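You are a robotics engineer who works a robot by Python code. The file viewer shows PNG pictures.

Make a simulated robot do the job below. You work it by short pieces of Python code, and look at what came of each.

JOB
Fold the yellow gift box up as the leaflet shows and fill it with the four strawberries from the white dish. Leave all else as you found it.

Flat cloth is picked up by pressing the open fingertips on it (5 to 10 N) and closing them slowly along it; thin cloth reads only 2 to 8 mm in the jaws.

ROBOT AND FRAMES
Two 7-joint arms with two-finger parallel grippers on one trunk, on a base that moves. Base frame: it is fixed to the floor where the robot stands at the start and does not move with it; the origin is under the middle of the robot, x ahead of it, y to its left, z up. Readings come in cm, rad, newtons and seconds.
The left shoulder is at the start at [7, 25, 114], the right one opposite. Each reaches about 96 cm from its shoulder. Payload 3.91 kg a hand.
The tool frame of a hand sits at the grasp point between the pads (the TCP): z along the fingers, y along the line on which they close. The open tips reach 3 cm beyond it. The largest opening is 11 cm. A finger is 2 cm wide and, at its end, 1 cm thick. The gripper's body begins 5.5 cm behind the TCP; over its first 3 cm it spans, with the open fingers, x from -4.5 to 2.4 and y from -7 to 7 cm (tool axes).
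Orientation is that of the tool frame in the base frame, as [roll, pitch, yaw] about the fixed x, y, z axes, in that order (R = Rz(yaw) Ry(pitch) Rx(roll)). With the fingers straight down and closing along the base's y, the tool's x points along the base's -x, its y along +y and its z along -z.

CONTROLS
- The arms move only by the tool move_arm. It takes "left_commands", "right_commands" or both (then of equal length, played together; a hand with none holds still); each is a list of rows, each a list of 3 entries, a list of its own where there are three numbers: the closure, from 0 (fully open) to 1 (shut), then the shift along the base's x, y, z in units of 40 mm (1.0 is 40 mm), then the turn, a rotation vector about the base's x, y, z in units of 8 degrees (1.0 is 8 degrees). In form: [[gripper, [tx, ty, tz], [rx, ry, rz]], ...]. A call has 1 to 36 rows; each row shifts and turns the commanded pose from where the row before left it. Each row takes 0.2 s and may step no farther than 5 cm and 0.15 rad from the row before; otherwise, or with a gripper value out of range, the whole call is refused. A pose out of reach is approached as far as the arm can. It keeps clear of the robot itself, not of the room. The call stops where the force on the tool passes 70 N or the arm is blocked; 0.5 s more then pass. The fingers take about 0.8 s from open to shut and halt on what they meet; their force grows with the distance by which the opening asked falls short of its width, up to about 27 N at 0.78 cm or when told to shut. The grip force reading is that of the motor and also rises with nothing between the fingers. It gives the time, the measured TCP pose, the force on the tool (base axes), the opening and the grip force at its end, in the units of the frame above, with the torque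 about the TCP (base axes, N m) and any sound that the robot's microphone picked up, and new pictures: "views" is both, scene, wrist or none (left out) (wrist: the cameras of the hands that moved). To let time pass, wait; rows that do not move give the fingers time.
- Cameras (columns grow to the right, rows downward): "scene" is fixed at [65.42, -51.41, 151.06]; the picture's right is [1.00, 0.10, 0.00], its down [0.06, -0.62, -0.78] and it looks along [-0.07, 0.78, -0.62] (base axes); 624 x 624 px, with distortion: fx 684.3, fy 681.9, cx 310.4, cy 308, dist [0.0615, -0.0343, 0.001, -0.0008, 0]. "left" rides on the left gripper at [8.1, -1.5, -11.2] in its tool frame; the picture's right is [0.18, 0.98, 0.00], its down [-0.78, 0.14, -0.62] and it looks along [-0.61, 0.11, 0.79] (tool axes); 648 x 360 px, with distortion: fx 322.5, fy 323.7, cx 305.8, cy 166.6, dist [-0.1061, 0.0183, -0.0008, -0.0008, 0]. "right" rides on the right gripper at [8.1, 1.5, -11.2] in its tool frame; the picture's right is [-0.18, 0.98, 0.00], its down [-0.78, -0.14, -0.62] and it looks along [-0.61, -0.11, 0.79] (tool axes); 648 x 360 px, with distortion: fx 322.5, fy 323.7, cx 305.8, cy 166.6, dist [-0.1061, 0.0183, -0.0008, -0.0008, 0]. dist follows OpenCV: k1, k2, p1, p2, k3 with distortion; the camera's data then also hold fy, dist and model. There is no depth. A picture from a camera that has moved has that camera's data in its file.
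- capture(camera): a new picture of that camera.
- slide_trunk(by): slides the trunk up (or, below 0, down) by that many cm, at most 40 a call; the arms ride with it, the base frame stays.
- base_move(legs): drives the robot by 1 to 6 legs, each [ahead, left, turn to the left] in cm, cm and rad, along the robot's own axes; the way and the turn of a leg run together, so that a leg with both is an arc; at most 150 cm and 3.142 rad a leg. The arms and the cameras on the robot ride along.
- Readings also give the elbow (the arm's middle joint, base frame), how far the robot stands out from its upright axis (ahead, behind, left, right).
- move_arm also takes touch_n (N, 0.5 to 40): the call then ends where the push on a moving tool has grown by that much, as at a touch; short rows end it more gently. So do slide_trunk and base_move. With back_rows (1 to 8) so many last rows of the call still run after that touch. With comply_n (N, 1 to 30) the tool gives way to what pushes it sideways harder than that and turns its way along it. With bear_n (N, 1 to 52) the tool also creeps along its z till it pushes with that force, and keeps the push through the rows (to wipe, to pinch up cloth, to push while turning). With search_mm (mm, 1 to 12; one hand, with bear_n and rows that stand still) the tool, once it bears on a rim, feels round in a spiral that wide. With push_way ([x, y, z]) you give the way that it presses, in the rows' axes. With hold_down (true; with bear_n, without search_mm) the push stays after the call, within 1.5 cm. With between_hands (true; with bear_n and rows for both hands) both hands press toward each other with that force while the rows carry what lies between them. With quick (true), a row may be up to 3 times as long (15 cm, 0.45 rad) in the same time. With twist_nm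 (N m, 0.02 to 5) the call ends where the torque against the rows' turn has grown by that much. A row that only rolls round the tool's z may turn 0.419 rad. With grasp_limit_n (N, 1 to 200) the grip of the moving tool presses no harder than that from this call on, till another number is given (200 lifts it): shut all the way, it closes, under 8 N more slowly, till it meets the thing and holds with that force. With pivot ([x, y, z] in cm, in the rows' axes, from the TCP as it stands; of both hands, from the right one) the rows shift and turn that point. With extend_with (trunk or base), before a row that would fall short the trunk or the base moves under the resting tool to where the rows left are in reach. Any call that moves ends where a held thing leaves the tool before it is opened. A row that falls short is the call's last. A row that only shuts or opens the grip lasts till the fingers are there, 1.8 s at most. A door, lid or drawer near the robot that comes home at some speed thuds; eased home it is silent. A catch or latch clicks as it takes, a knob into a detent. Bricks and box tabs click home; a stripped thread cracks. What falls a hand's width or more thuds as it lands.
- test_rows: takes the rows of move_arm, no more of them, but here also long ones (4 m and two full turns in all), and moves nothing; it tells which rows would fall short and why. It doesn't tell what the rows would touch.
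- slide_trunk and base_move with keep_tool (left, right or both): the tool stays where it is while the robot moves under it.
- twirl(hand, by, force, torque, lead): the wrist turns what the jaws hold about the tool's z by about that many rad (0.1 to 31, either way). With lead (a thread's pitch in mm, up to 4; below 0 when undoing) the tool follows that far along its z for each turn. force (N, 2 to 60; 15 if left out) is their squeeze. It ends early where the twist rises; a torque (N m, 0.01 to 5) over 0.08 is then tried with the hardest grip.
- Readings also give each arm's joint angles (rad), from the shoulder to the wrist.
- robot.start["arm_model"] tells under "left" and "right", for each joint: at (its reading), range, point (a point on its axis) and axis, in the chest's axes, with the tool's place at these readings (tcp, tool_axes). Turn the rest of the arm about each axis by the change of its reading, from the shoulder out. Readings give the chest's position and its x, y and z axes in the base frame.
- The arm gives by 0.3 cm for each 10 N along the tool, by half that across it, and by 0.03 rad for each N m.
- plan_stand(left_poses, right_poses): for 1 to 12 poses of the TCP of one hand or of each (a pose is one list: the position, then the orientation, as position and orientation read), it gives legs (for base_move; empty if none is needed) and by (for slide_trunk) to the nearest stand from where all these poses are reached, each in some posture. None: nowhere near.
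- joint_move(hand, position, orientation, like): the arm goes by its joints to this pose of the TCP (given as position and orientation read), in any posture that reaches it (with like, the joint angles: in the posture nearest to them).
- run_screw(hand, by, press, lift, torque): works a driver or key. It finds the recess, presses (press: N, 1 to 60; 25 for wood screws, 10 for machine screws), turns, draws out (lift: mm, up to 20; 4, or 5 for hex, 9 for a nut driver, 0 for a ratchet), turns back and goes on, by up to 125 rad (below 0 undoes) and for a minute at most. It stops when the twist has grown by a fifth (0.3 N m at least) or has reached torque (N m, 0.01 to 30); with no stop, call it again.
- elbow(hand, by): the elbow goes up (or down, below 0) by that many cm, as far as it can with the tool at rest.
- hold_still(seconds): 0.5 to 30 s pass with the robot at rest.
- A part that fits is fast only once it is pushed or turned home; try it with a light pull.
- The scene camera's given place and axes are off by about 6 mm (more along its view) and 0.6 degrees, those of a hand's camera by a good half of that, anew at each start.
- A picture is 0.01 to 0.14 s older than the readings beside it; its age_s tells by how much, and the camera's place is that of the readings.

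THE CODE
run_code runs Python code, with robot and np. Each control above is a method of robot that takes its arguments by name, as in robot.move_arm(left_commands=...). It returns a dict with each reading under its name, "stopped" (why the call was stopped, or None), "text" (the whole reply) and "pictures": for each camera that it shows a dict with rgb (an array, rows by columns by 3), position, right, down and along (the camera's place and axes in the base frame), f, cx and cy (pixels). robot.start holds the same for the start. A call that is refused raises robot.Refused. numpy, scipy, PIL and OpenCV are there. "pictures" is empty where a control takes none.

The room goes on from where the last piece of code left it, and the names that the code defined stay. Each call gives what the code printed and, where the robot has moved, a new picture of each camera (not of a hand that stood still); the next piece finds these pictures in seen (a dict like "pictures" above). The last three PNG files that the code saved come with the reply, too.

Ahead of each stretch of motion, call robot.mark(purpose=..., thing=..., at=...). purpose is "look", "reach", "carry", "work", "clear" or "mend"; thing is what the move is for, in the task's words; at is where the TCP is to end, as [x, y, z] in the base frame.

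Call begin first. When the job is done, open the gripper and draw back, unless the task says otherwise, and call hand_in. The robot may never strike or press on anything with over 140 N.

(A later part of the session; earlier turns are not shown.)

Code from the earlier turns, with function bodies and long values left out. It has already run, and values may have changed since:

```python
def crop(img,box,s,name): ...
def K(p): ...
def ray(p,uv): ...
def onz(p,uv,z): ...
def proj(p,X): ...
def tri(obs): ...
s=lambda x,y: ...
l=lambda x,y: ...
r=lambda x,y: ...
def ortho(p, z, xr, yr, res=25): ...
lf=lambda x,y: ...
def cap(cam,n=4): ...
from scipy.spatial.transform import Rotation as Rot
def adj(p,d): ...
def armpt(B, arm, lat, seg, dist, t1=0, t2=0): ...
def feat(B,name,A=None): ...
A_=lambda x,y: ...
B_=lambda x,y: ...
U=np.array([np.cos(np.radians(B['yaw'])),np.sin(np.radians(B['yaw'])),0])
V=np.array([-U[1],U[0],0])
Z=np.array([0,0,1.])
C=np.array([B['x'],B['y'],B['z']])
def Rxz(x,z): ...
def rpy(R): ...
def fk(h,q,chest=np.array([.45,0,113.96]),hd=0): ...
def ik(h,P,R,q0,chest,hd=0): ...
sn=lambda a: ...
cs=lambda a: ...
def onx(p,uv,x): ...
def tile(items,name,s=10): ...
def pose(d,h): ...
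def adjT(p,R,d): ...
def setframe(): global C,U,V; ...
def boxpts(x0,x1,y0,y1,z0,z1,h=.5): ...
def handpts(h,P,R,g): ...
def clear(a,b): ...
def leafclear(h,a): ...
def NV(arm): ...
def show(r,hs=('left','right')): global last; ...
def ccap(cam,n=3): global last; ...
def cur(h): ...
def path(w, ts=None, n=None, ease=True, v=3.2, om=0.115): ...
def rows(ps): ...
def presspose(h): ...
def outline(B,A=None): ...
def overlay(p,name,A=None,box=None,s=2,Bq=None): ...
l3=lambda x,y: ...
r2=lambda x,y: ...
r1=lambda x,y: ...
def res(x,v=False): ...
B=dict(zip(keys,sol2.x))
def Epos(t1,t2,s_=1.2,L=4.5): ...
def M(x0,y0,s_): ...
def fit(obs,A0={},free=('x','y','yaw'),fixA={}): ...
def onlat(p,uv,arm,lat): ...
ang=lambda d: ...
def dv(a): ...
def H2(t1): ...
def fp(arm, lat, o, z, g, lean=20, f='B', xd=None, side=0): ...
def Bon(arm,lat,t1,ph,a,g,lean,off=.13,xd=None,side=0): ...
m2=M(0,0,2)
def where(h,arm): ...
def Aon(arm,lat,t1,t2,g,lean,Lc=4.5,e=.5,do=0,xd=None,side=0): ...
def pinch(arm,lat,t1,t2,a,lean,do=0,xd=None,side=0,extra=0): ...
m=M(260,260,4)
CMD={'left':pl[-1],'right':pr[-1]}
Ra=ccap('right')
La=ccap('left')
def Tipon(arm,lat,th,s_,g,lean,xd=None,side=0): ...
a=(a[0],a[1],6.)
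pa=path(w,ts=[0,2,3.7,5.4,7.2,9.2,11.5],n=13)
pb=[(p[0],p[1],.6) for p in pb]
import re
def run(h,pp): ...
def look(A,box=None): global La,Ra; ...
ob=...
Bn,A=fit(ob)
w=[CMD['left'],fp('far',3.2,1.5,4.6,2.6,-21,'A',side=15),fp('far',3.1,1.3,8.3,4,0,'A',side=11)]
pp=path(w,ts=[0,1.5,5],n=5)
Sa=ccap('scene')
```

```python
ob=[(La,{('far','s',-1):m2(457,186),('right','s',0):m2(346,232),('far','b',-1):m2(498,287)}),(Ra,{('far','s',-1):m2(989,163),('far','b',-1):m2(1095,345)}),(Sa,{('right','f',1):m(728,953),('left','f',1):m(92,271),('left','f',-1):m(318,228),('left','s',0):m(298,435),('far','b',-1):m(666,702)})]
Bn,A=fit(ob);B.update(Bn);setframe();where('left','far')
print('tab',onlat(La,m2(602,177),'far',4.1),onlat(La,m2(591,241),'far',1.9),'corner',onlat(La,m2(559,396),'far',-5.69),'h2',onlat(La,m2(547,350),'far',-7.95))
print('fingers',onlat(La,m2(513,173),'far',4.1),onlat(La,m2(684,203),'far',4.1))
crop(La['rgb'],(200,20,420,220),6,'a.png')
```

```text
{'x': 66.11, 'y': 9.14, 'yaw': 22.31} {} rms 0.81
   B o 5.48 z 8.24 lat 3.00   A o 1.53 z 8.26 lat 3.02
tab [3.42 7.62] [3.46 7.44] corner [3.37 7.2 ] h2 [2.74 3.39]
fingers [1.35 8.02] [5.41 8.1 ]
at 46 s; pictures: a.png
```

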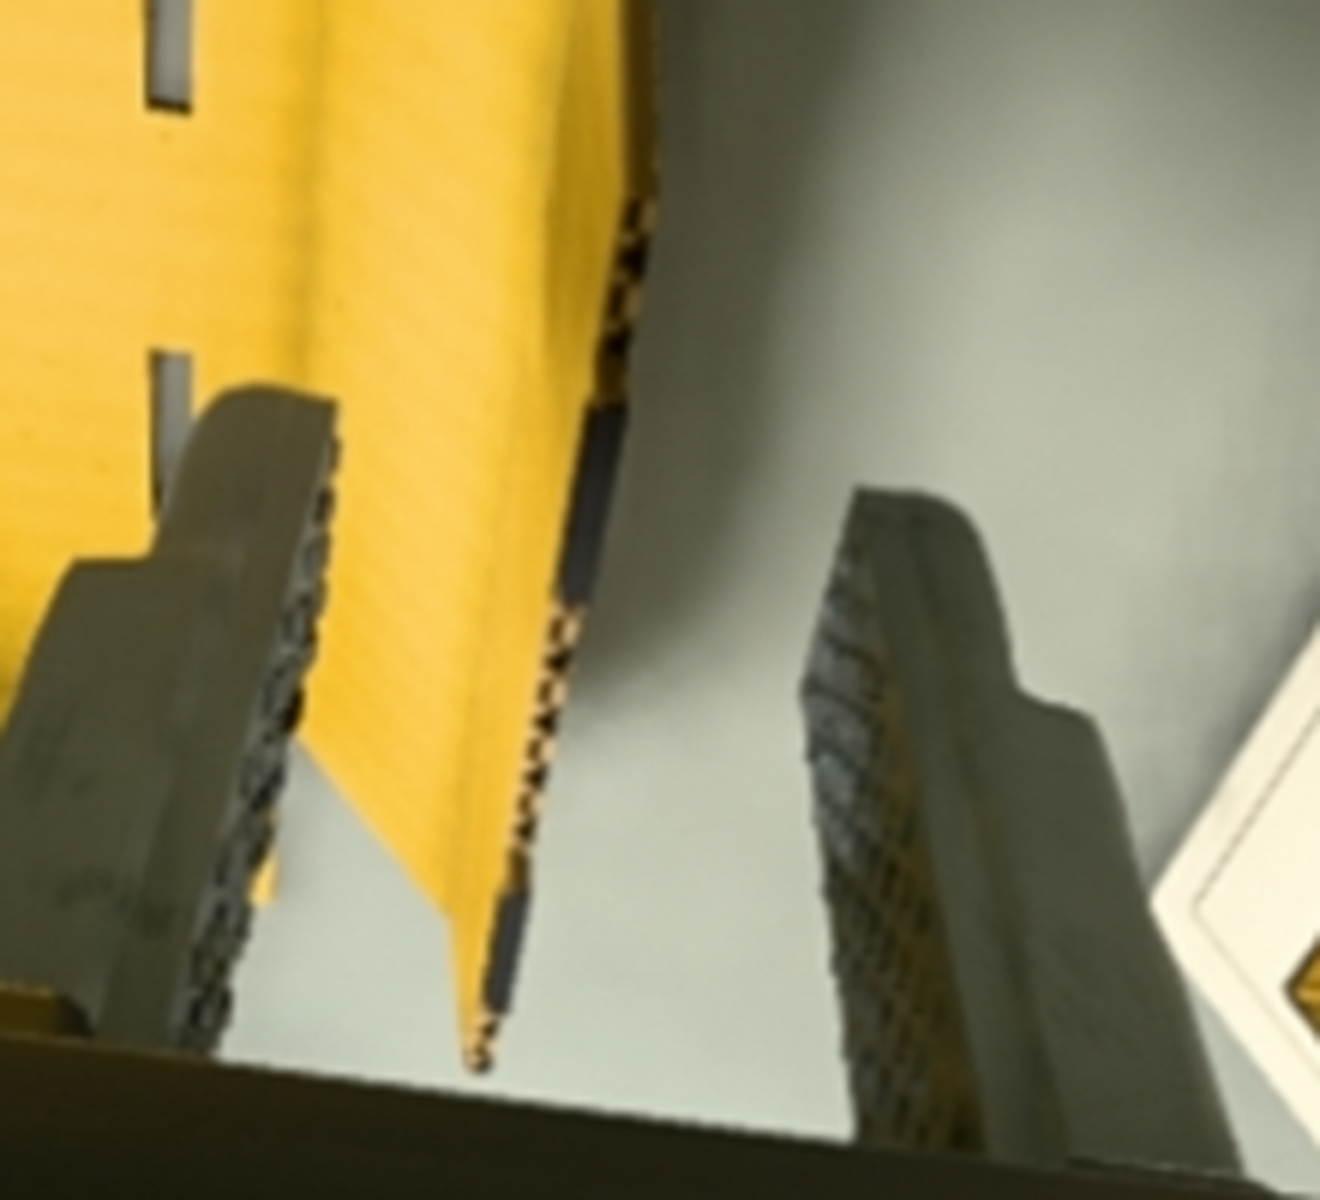

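```python
a=cur('left');a=((a[0]+CMD['left'][0])/2,CMD['left'][1],4.)
pp=path([a,fp('far',3.1,4.1,8.4,5.2,17,'A',side=9)],n=4)
robot.mark(purpose='reach',thing='far flap of the yellow gift box',at=list(pp[-1][0]))
run('left',pp);where('left','far');La=ccap('left');crop(La['rgb'],(150,20,370,220),6,'a.png')
```

```text
t 46.9 stopped None
  left [77.44, 17.74, 99.55] [-2.834, 0.157, 2.006] F [-1.2, -0.1, -0.4] T [0.01, 0.02, 0.0] gap 5.32 0.1
  right [63.58, 2.26, 92.33] [-3.117, -0.704, 1.89] F [-2.4, -1.3, 16.9] T [0.29, -0.28, 0.05] gap 5.04 0.1
  right_still pressing with 18
  left joints allow a turn about the tool's z of [2.618, -3.316]
   B o 9.01 z 6.77 lat 3.18   A o 3.94 z 8.37 lat 3.20
at 47 s; pictures: scene, left, a.png
```

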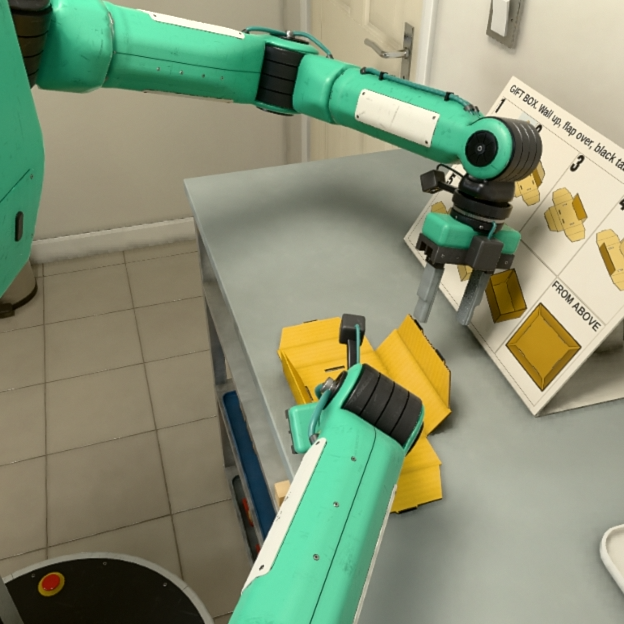

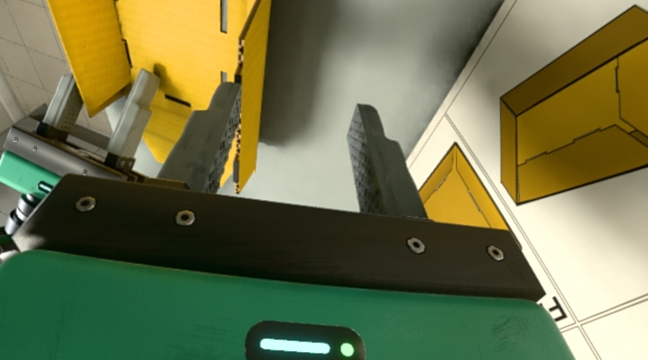

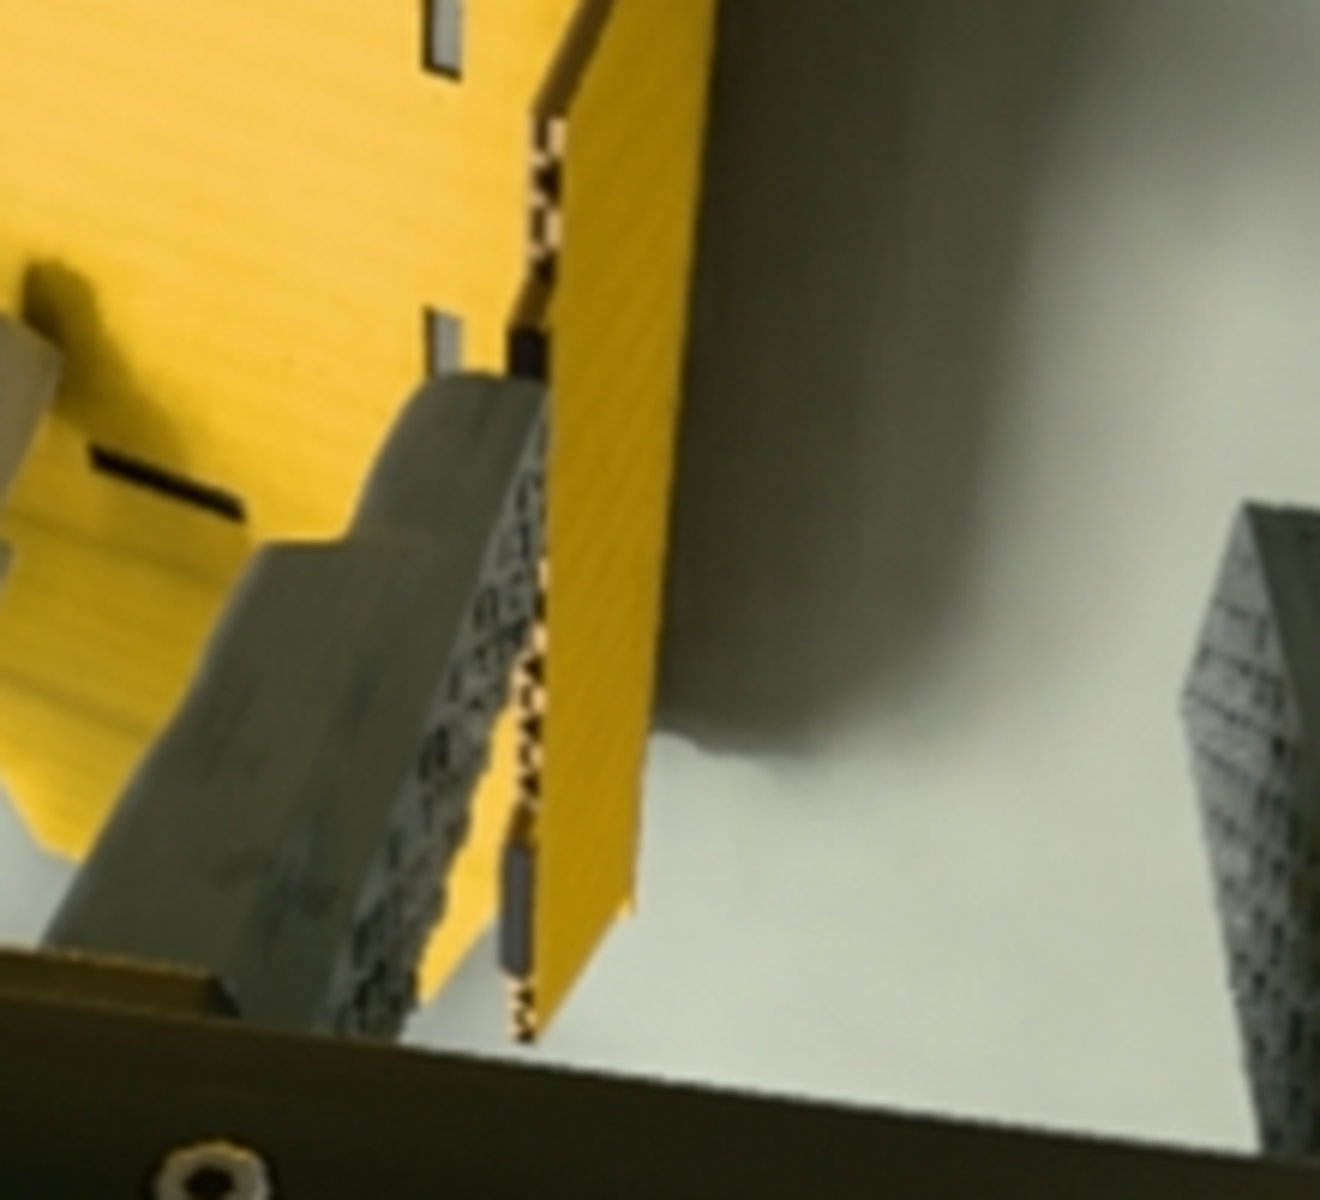

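```python
a=cur('left');a=(a[0],a[1],5.2)
w=[a]+[Aon('far',3.1,t1,t2,5.2,lam,Lc=4.58,e=.48,do=.12,side=9) for t1,t2,lam in[(51,30,17),(54,42,17),(61,58,15),(69,77,12),(78,94,12)]]
pp=path(w,ts=[0,1.5,3.5,5.7,7.9,10],n=11)
print(min(clear(p,cur('right')) for p in pp))
robot.mark(purpose='work',thing='far flap of the yellow gift box',at=list(pp[-1][0]))
run('left',pp);where('left','far');print(pp[-1][0]);look({'near':(88,160),'far':(78,94)})
```

```text
7.274811219803704
t 49.5 stopped None
  left [70.89, 14.86, 96.51] [-2.93, 0.151, 1.996] F [-1.1, -1.4, 3.9] T [-0.05, 0.14, 0.04] gap 5.35 1.1
  right [63.57, 2.25, 92.33] [-3.119, -0.707, 1.891] F [-1.9, -0.5, 16.2] T [0.31, -0.27, 0.05] gap 5.07 0.0
  right_still pressing with 18
  left joints allow a turn about the tool's z of [2.793, -3.142]
   B o 2.20 z 3.90 lat 3.04   A o -3.03 z 5.01 lat 3.02
[70.81 14.91 96.36]
at 49 s; pictures: scene, left, a.png, b.png
```

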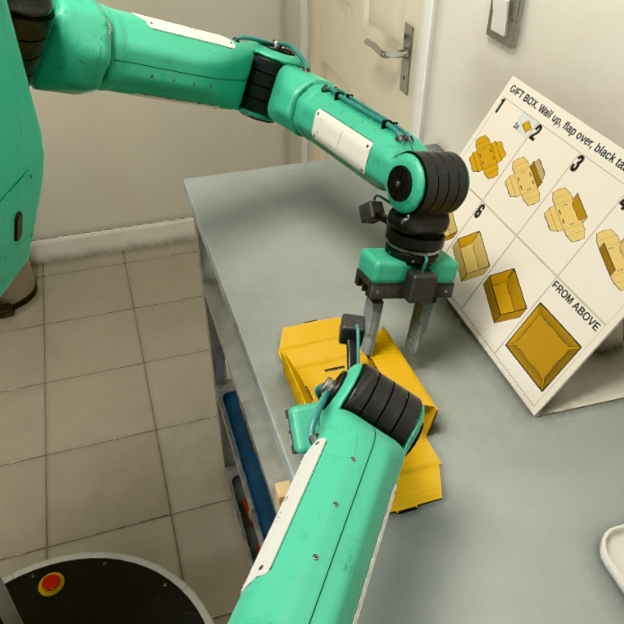

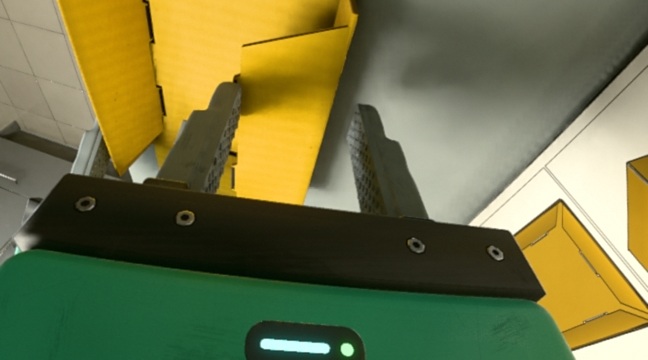

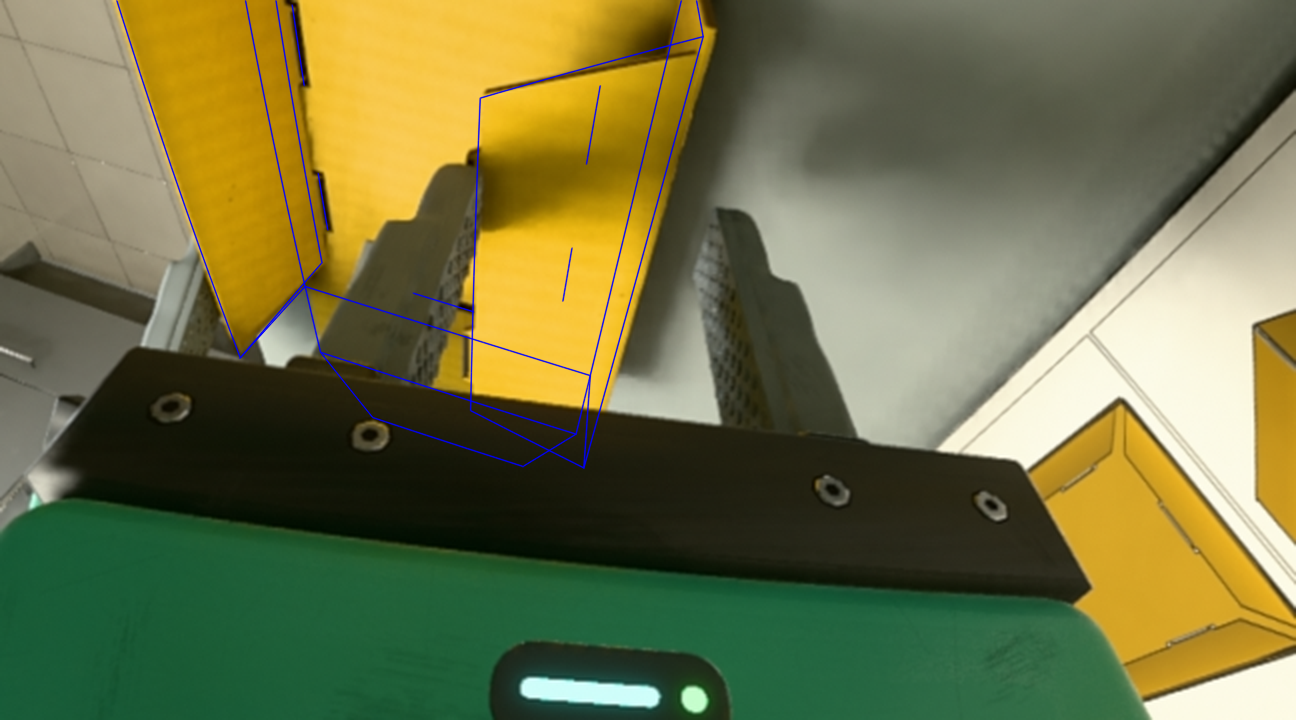

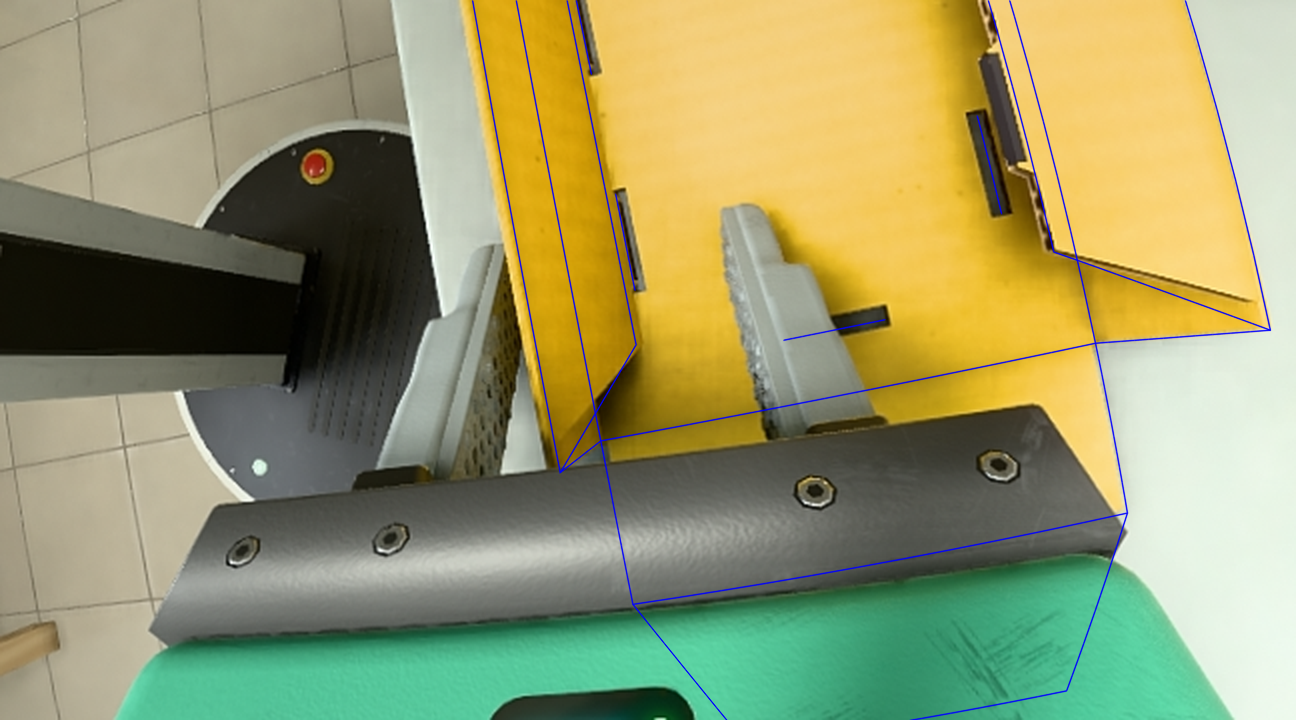

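```python
def finish(h,arm,lat,do,side,xd=None):
    w=[CMD[h]]+[pinch(arm,lat,*q,do=do,side=side,xd=xd) for q in[(83,107,3.92,14),(87,124,3.6,17),(88,139,3.35,19),(89,150,3.15,20)]]+[fp(arm,lat,.15+do,1.15,1.26,20,'B',side=side,xd=xd)]
    pp=path(w,ts=[0,2.5,5,7.5,9.5,11.5],n=12)
    pp[-2]=(pp[-2][0],pp[-2][1],1.35);pp[-1]=(pp[-1][0],pp[-1][1],.9);return pp+[pp[-1]]
pp=finish('left','far',3.1,.14,9);print([round(float(p[2]),2) for p in pp],min(clear(p,cur('right')) for p in pp))
robot.mark(purpose='work',thing='far flap of the yellow gift box',at=list(pp[-1][0]))
run('left',pp);where('left','far');print(pp[-1][0]);look({'near':(88,160),'far':(88,160)})
```

```text
[5.2, 4.89, 4.33, 3.91, 3.62, 3.36, 3.07, 2.75, 2.43, 2.11, 1.78, 1.35, 0.9, 0.9] 6.545378525045625
t 52.1 stopped None
  left [71.51, 15.14, 93.46] [-2.795, 0.138, 2.014] F [3.5, 3.6, 2.8] T [0.13, -0.13, 0.06] gap 1.2 9.8
  right [63.57, 2.25, 92.33] [-3.116, -0.703, 1.889] F [-2.9, -2.6, 17.9] T [0.29, -0.29, 0.02] gap 5.07 0.1
  right_still pressing with 18
  left joints allow a turn about the tool's z of [2.618, -3.316]
   B o 0.46 z 1.31 lat 3.08   A o -0.67 z 1.71 lat 3.07
[71.32 15.12 93.31]
at 52 s; pictures: scene, left, a.png, b.png
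```

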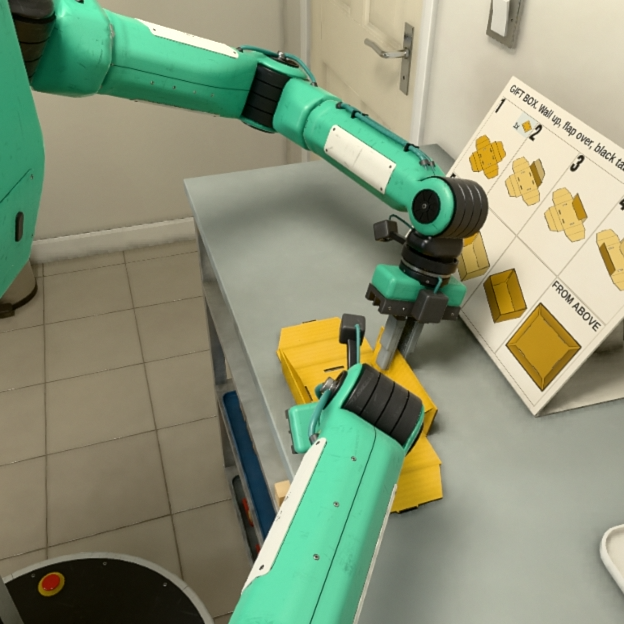

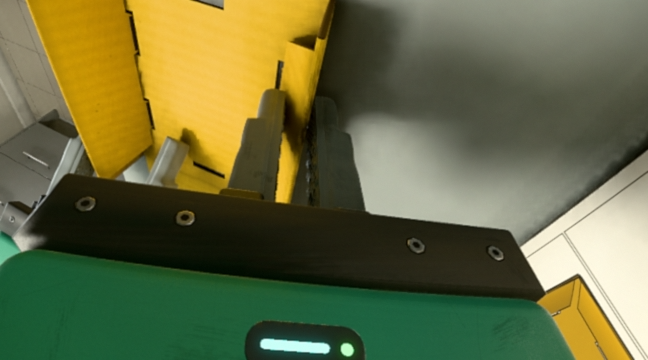

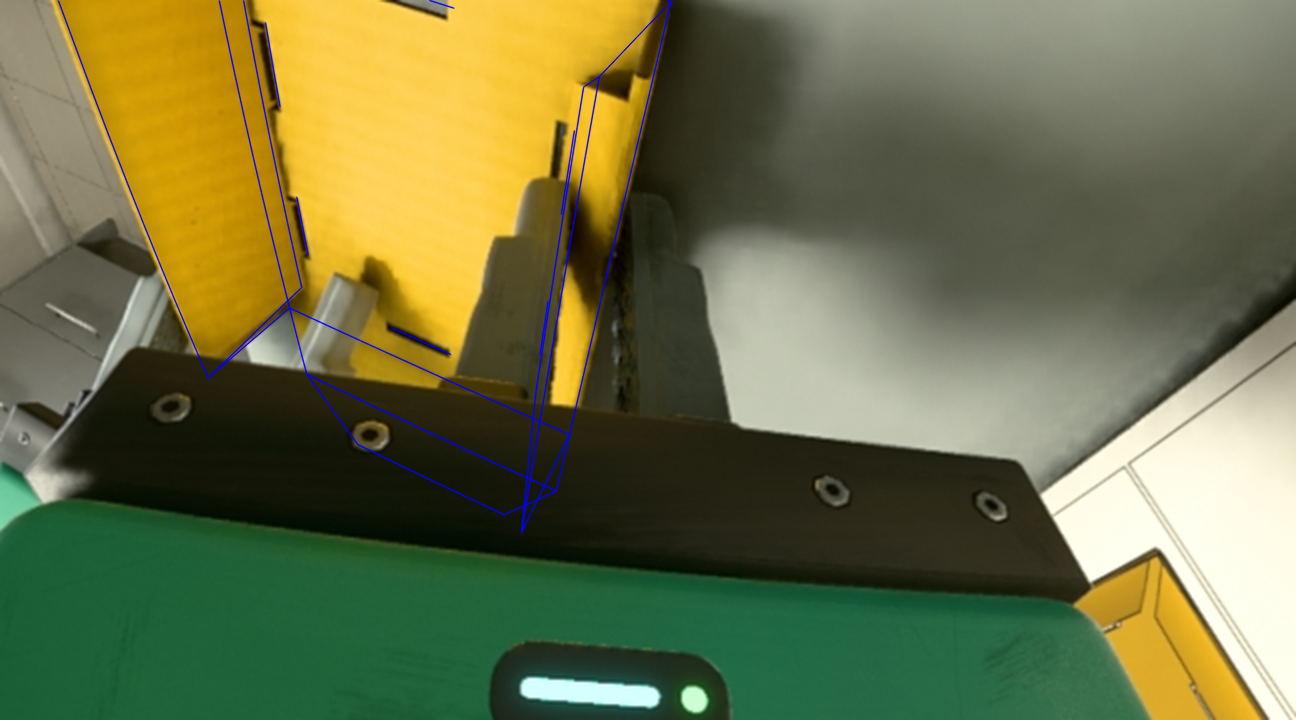

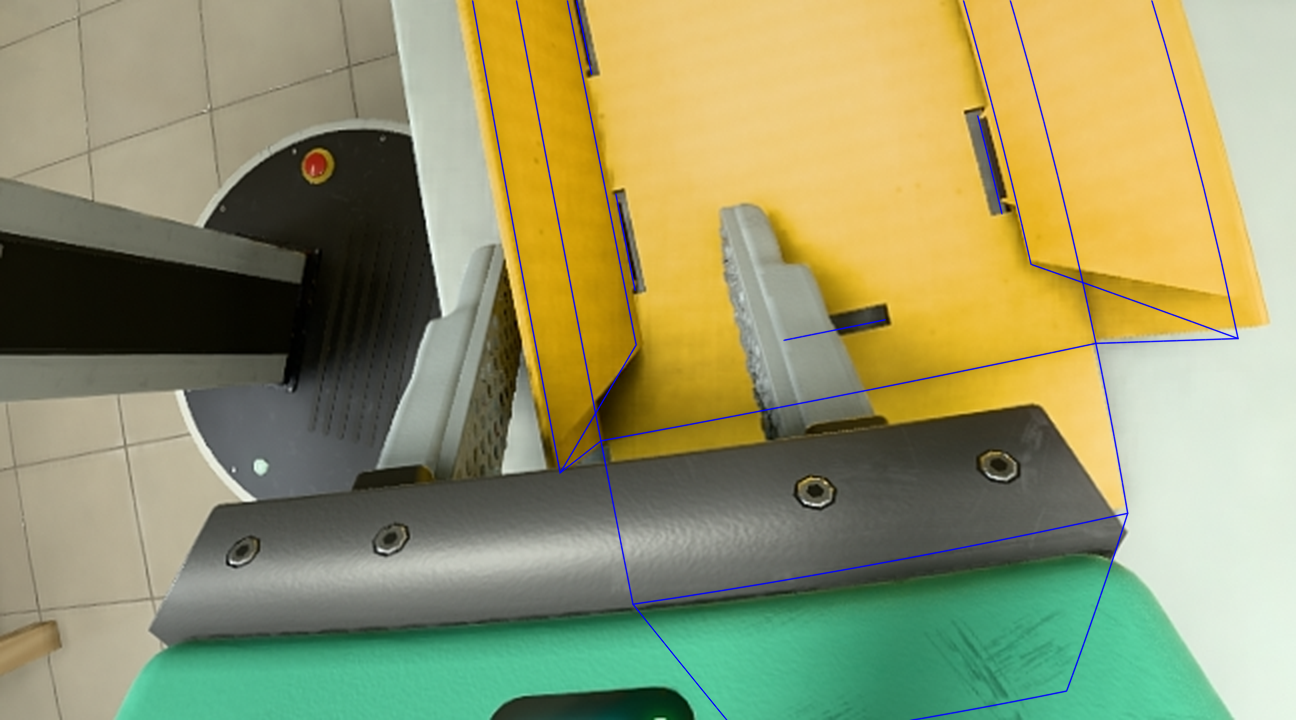

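```python
crop(Ra['rgb'],(450,20,648,190),7,'a.png');crop(La['rgb'],(240,0,380,120),9,'b.png')
print(onlat(Ra,m2(1268,323),'far',-7.95),onlat(Ra,m2(1031,261),'far',-5.69),onlat(La,m2(642,76),'far',7.95),onlat(La,m2(576,84),'far',5.69))
```

```text
[1.9 3.1] [-2.73  2.94] [0.69 3.83] [-1.64  0.42]
at 52 s; pictures: a.png, b.png
```

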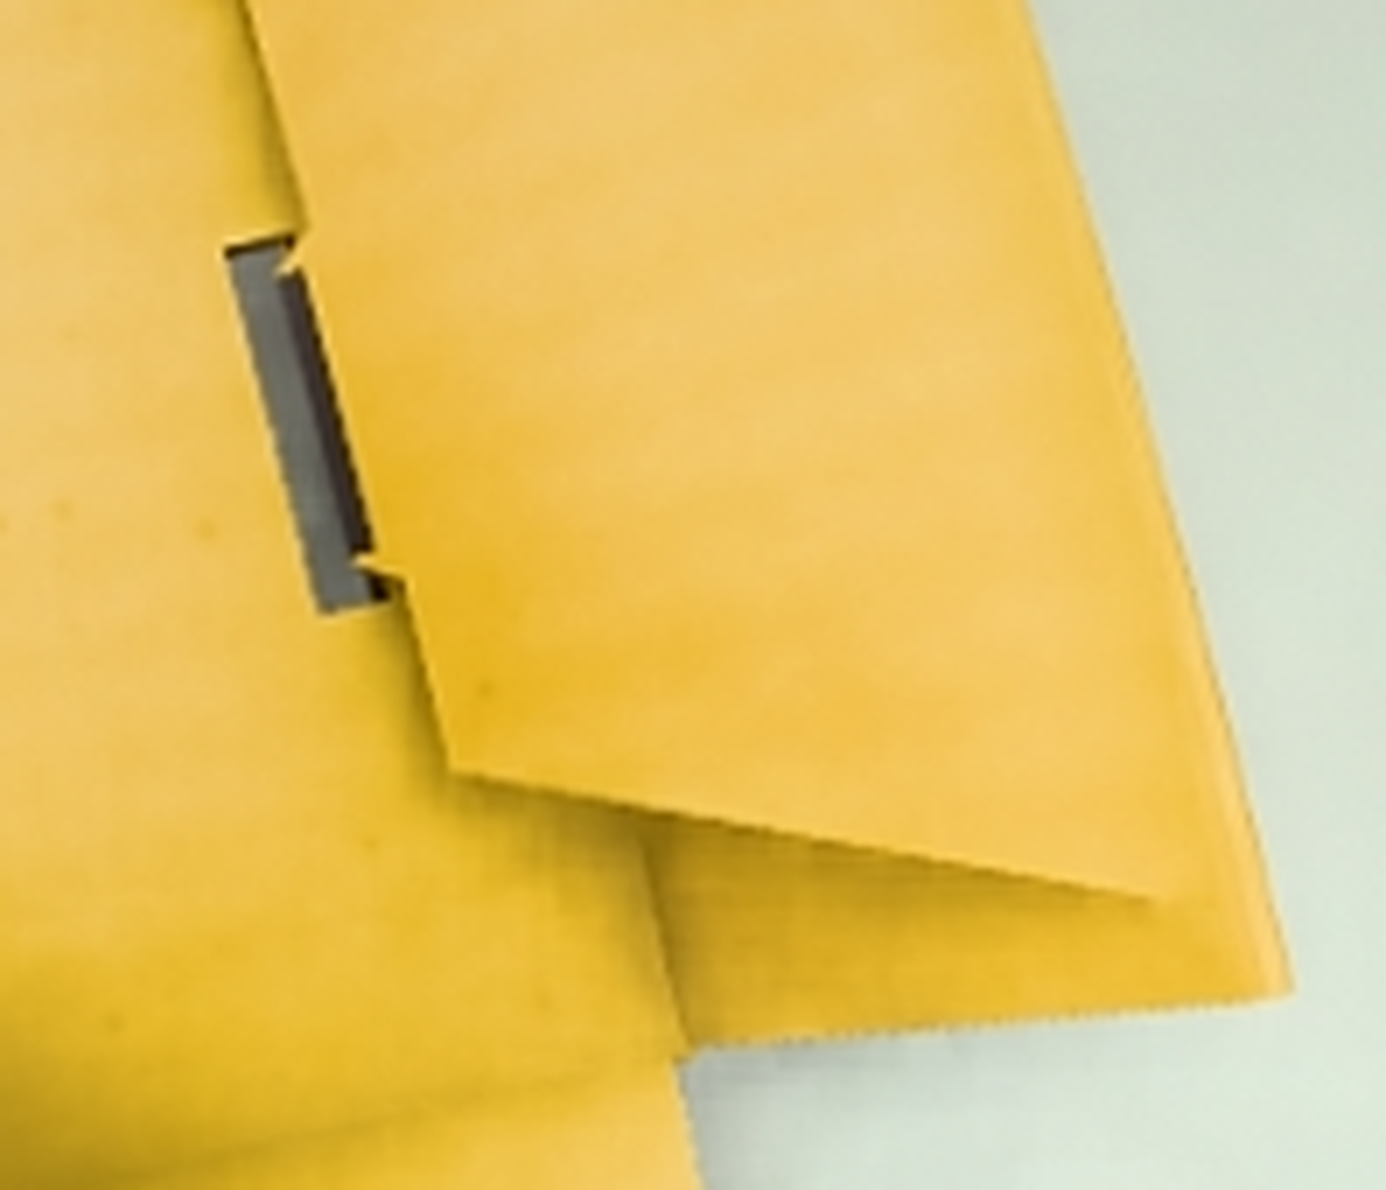

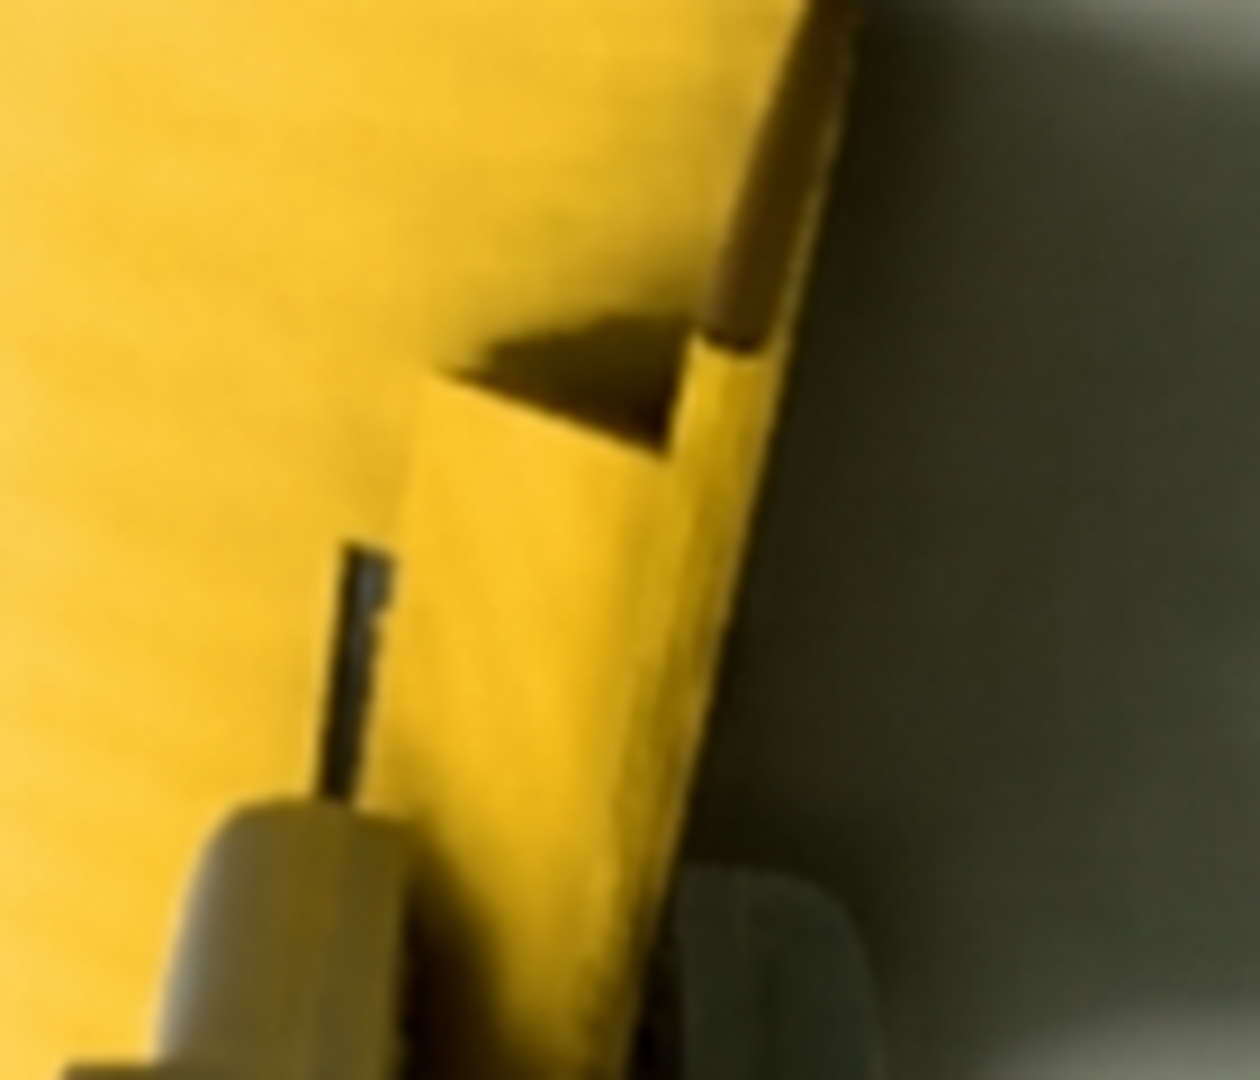

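```python
tg=fp('far',3.1,-.1,1.1,1.26,17,'B',side=9);tg=(tg[0],tg[1],.9)
pp=path([CMD['left'],tg],n=2,ease=False)
run('left',pp);where('left','far');Ra=ccap('right');La=ccap('left');crop(Ra['rgb'],(450,20,648,190),6,'a.png')
```

```text
t 52.9 stopped None
  left [71.28, 15.1, 93.53] [-2.852, 0.145, 2.011] F [7.0, 3.7, 4.8] T [0.2, -0.09, 0.14] gap 1.23 9.4
  right [63.57, 2.25, 92.34] [-3.113, -0.702, 1.89] F [-3.3, -2.7, 18.1] T [0.27, -0.28, 0.08] gap 5.04 0.1
  right_still pressing with 18
  left joints allow a turn about the tool's z of [2.618, -3.316]
   B o 0.42 z 1.36 lat 3.12   A o -0.76 z 1.70 lat 3.11
at 53 s; pictures: scene, left, a.png
```

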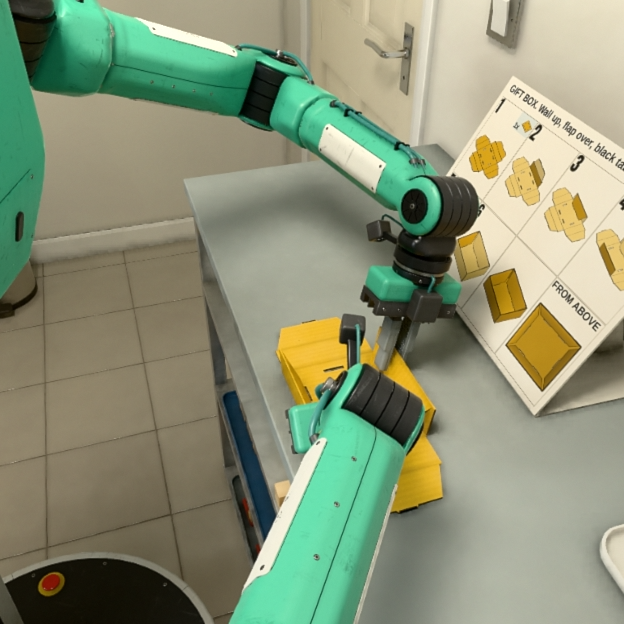

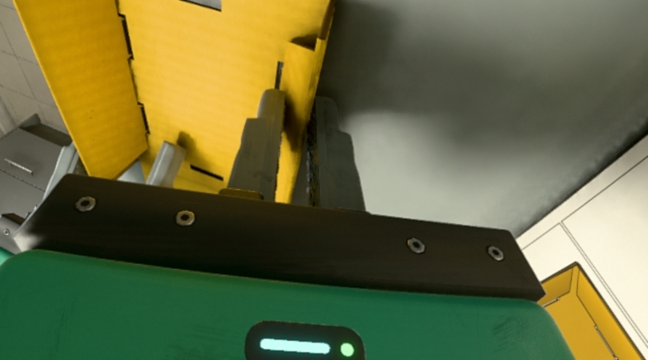

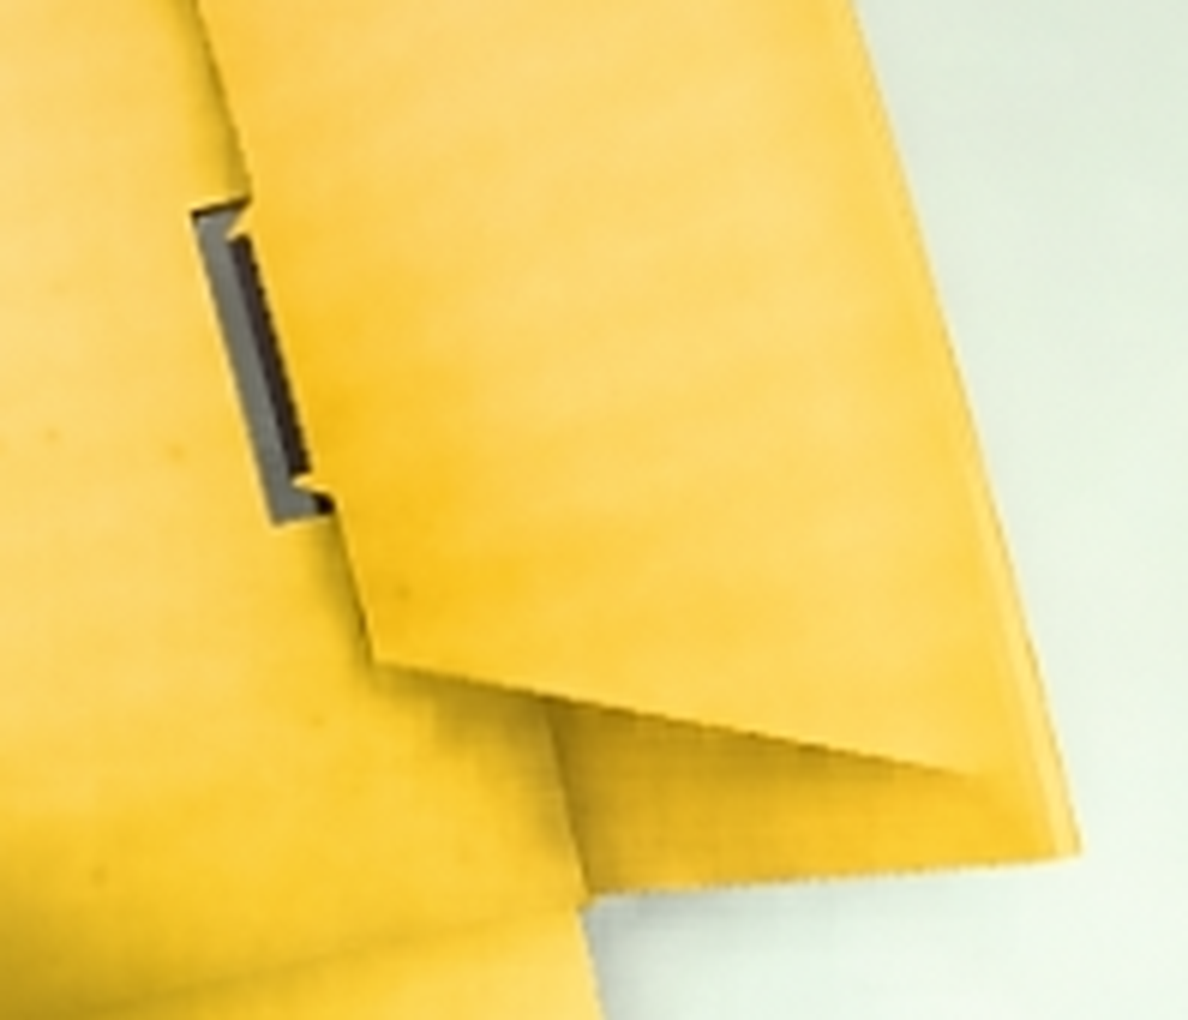

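```python
tg=fp('far',3.1,-.3,1.1,1.26,11,'B',side=9);tg=(tg[0],tg[1],.9)
pp=path([CMD['left'],tg],n=2,ease=False)
run('left',pp);where('left','far');Ra=ccap('right');La=ccap('left');crop(Ra['rgb'],(450,20,648,190),6,'a.png')
```

```text
t 53.7 stopped None
  left [70.63, 14.94, 93.62] [-2.964, 0.149, 1.996] F [7.9, 5.6, 3.3] T [0.15, -0.18, 0.12] gap 1.25 11.0
  right [63.56, 2.24, 92.34] [-3.113, -0.702, 1.89] F [-3.9, -2.8, 18.2] T [0.29, -0.24, 0.1] gap 5.02 0.1
  right_still pressing with 18
  left joints allow a turn about the tool's z of [2.793, -3.491]
  heard click, click
   B o 0.09 z 1.44 lat 3.22   A o -1.14 z 1.66 lat 3.21
at 54 s; pictures: scene, left, a.png
```

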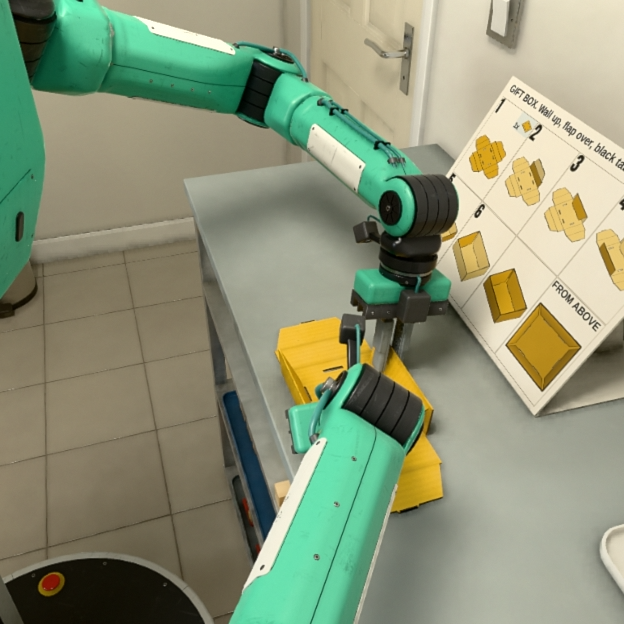

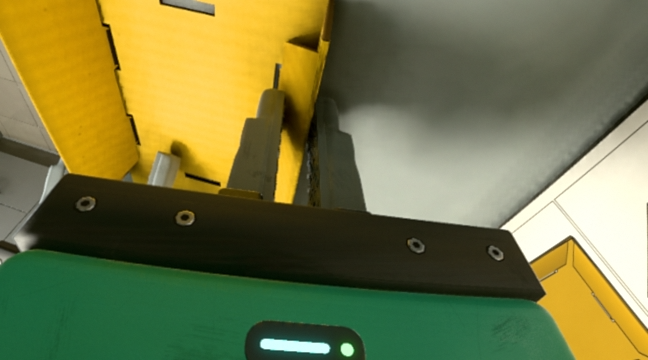

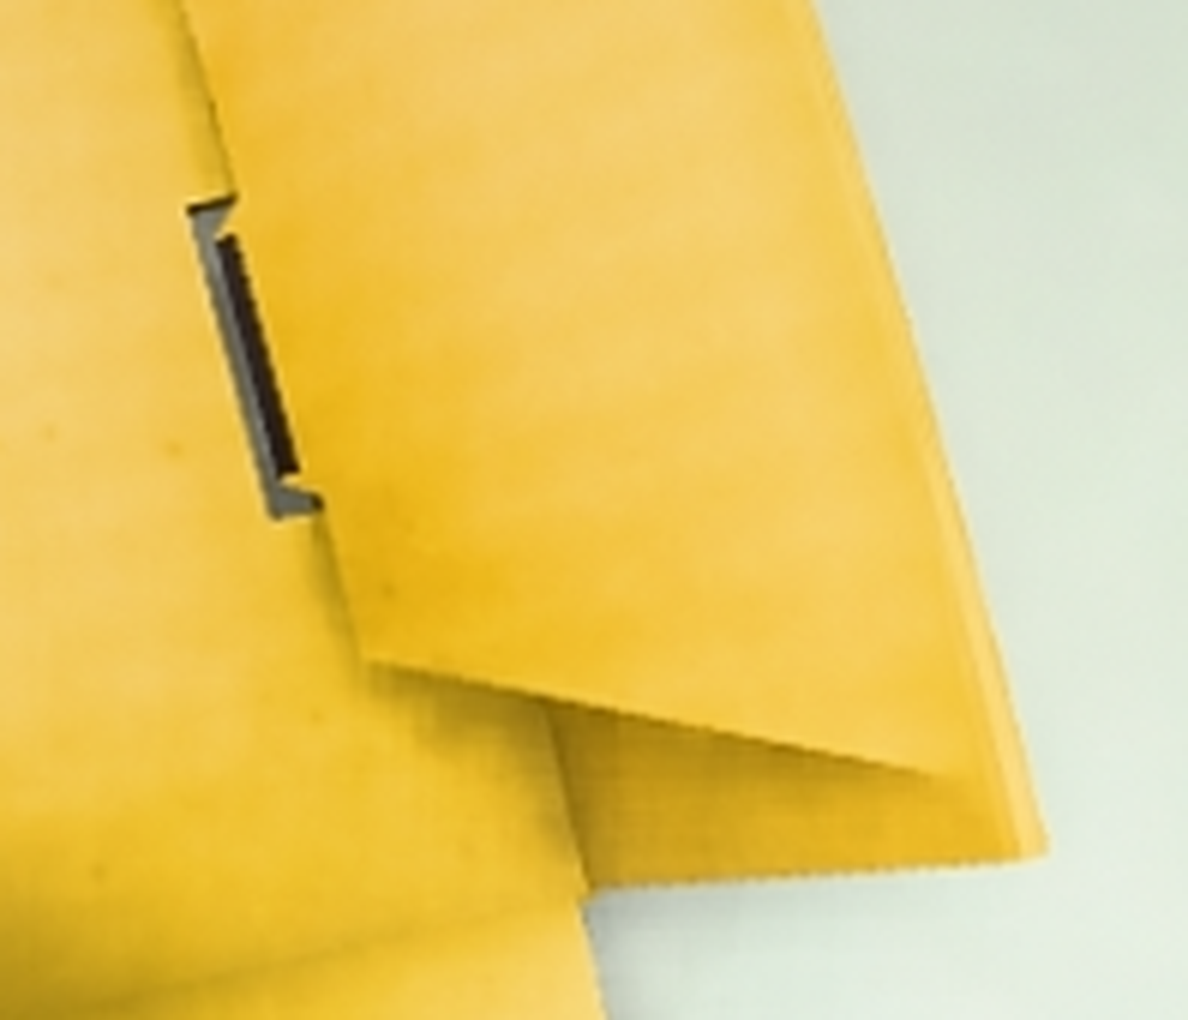

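```python
ob=[(La,{('left','s',0):(187,5),('right','s',0):(203,179)}),(Ra,{('far','s',-1):m2(988,162),('far','b',-1):m2(1095,343),('near','s',1):m2(627,241)})]
Bn,A=fit(ob);B.update(x=66.04,y=9.12,yaw=22.5);setframe()
l0=CMD['left'];r0=(np.r_[CMD['right'][0][:2],92.34-.65],CMD['right'][1],5.)
pl=path([l0,fp('far',3.1,.85,1.6,3,13,side=9),fp('far',3.8,1.7,5.6,3.6,16,side=10),fp('left',2.5,9,5.5,6,25,side=10,xd=-U+.3*V),fp('left',0,9.4,1.6,6,27,side=8)],ts=[0,1.5,4,12,15],n=16)
Rg=fp('near',-1.5,.25,1.4,1.25,15,side=-12);Rg=(Rg[0],Rg[1],.9)
piv=C-V*16.9-.25*Z;Rt=Rot.from_rotvec(U*np.radians(4.8)).as_matrix();Rup=(piv+Rt@(Rg[0]-piv)+.05*Z,Rt@Rg[1],.9)
q=path([r0,(Rg[0],Rg[1],3.2)],n=6)
pr=[r0]*2+q+[(Rg[0],Rg[1],1.7),Rg,Rg]+path([Rg,Rup],n=3)[1:]+[Rup]*2
print(len(pl),len(pr),[round(float(clear(a,b)),1) for a,b in zip(pl,pr)],min(leafclear('left',a) for a in pl),[round(float(np.linalg.norm(r_[2])*8),1) for r_ in rows(pl)])
def tips(p):return [np.round([(E-C)@U,(E-C)@V,E[2]-C[2]],1).tolist() for E in(p[0]+p[1]@[0,sg*p[2]/2,2.9] for sg in(-1,1))]
for a,b in zip(pl,pr):print(tips(a),tips(b))
print(robot.test_rows(left_commands=rows(pl),right_commands=rows(pr))['text'])
```

```text
{'x': 66.08, 'y': 9.12, 'yaw': 22.68} {} rms 0.9
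17 17 [7.6, 7.3, 7.3, 7.3, 6.9, 7.7, 8.9, 9.4, 9.8, 9.8, 9.9, 10.1, 10.5, 10.8, 11.3, 11.6, 11.8] 10.985673146063759 [0.7, 1.3, 1.2, 1.3, 1.6, 4.8, 8.0, 10.3, 11.5, 11.7, 10.8, 9.0, 6.4, 5.4, 4.7, 2.1]
[[5.1, 3.1, 1.3], [6.0, 3.1, 1.1]] [[-7.4, -3.5, 0.3], [-2.4, -3.8, 0.1]]
[[4.8, 3.1, 1.5], [6.5, 3.1, 1.2]] [[-7.4, -3.5, 0.3], [-2.4, -3.8, 0.1]]
[[4.3, 3.1, 2.3], [7.3, 3.1, 1.6]] [[-7.4, -3.5, 0.3], [-2.4, -3.8, 0.1]]
[[4.4, 3.3, 4.0], [7.6, 3.3, 3.2]] [[-7.5, -3.3, 0.3], [-2.6, -3.6, 0.3]]
[[4.6, 3.6, 6.1], [8.0, 3.6, 5.2]] [[-7.5, -2.9, 0.4], [-3.1, -3.1, 0.7]]
[[4.6, 4.1, 6.7], [8.2, 4.1, 5.6]] [[-7.5, -2.5, 0.5], [-3.5, -2.7, 1.0]]
[[4.4, 5.0, 7.0], [8.3, 5.3, 5.7]] [[-7.6, -2.1, 0.7], [-3.9, -2.2, 1.4]]
[[4.0, 6.1, 7.2], [8.1, 7.1, 5.7]] [[-7.6, -1.7, 1.0], [-4.3, -1.7, 1.8]]
[[3.5, 7.4, 7.5], [7.7, 9.2, 5.6]] [[-7.6, -1.5, 1.1], [-4.5, -1.5, 2.0]]
[[3.1, 8.6, 7.7], [7.0, 11.4, 5.6]] [[-6.9, -1.5, 1.3], [-5.2, -1.5, 1.8]]
[[2.7, 9.8, 7.9], [6.1, 13.5, 5.5]] [[-6.5, -1.5, 1.4], [-5.6, -1.5, 1.7]]
[[2.4, 10.8, 8.0], [5.0, 15.3, 5.5]] [[-6.5, -1.5, 1.4], [-5.6, -1.5, 1.7]]
[[2.0, 11.5, 8.1], [3.8, 16.5, 5.4]] [[-6.5, -1.6, 1.9], [-5.6, -1.6, 2.1]]
[[1.5, 11.8, 8.0], [2.7, 17.0, 5.2]] [[-6.5, -1.6, 2.3], [-5.6, -1.6, 2.6]]
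[[0.9, 12.0, 6.8], [1.6, 17.3, 4.1]] [[-6.5, -1.7, 2.8], [-5.6, -1.7, 3.0]]
[[0.3, 12.1, 5.2], [0.6, 17.4, 2.5]] [[-6.5, -1.7, 2.8], [-5.6, -1.7, 3.0]]
[[-0.0, 12.0, 4.3], [-0.0, 17.3, 1.6]] [[-6.5, -1.7, 2.8], [-5.6, -1.7, 3.0]]
every row is in reach
at 54 s; pictures: scene
```

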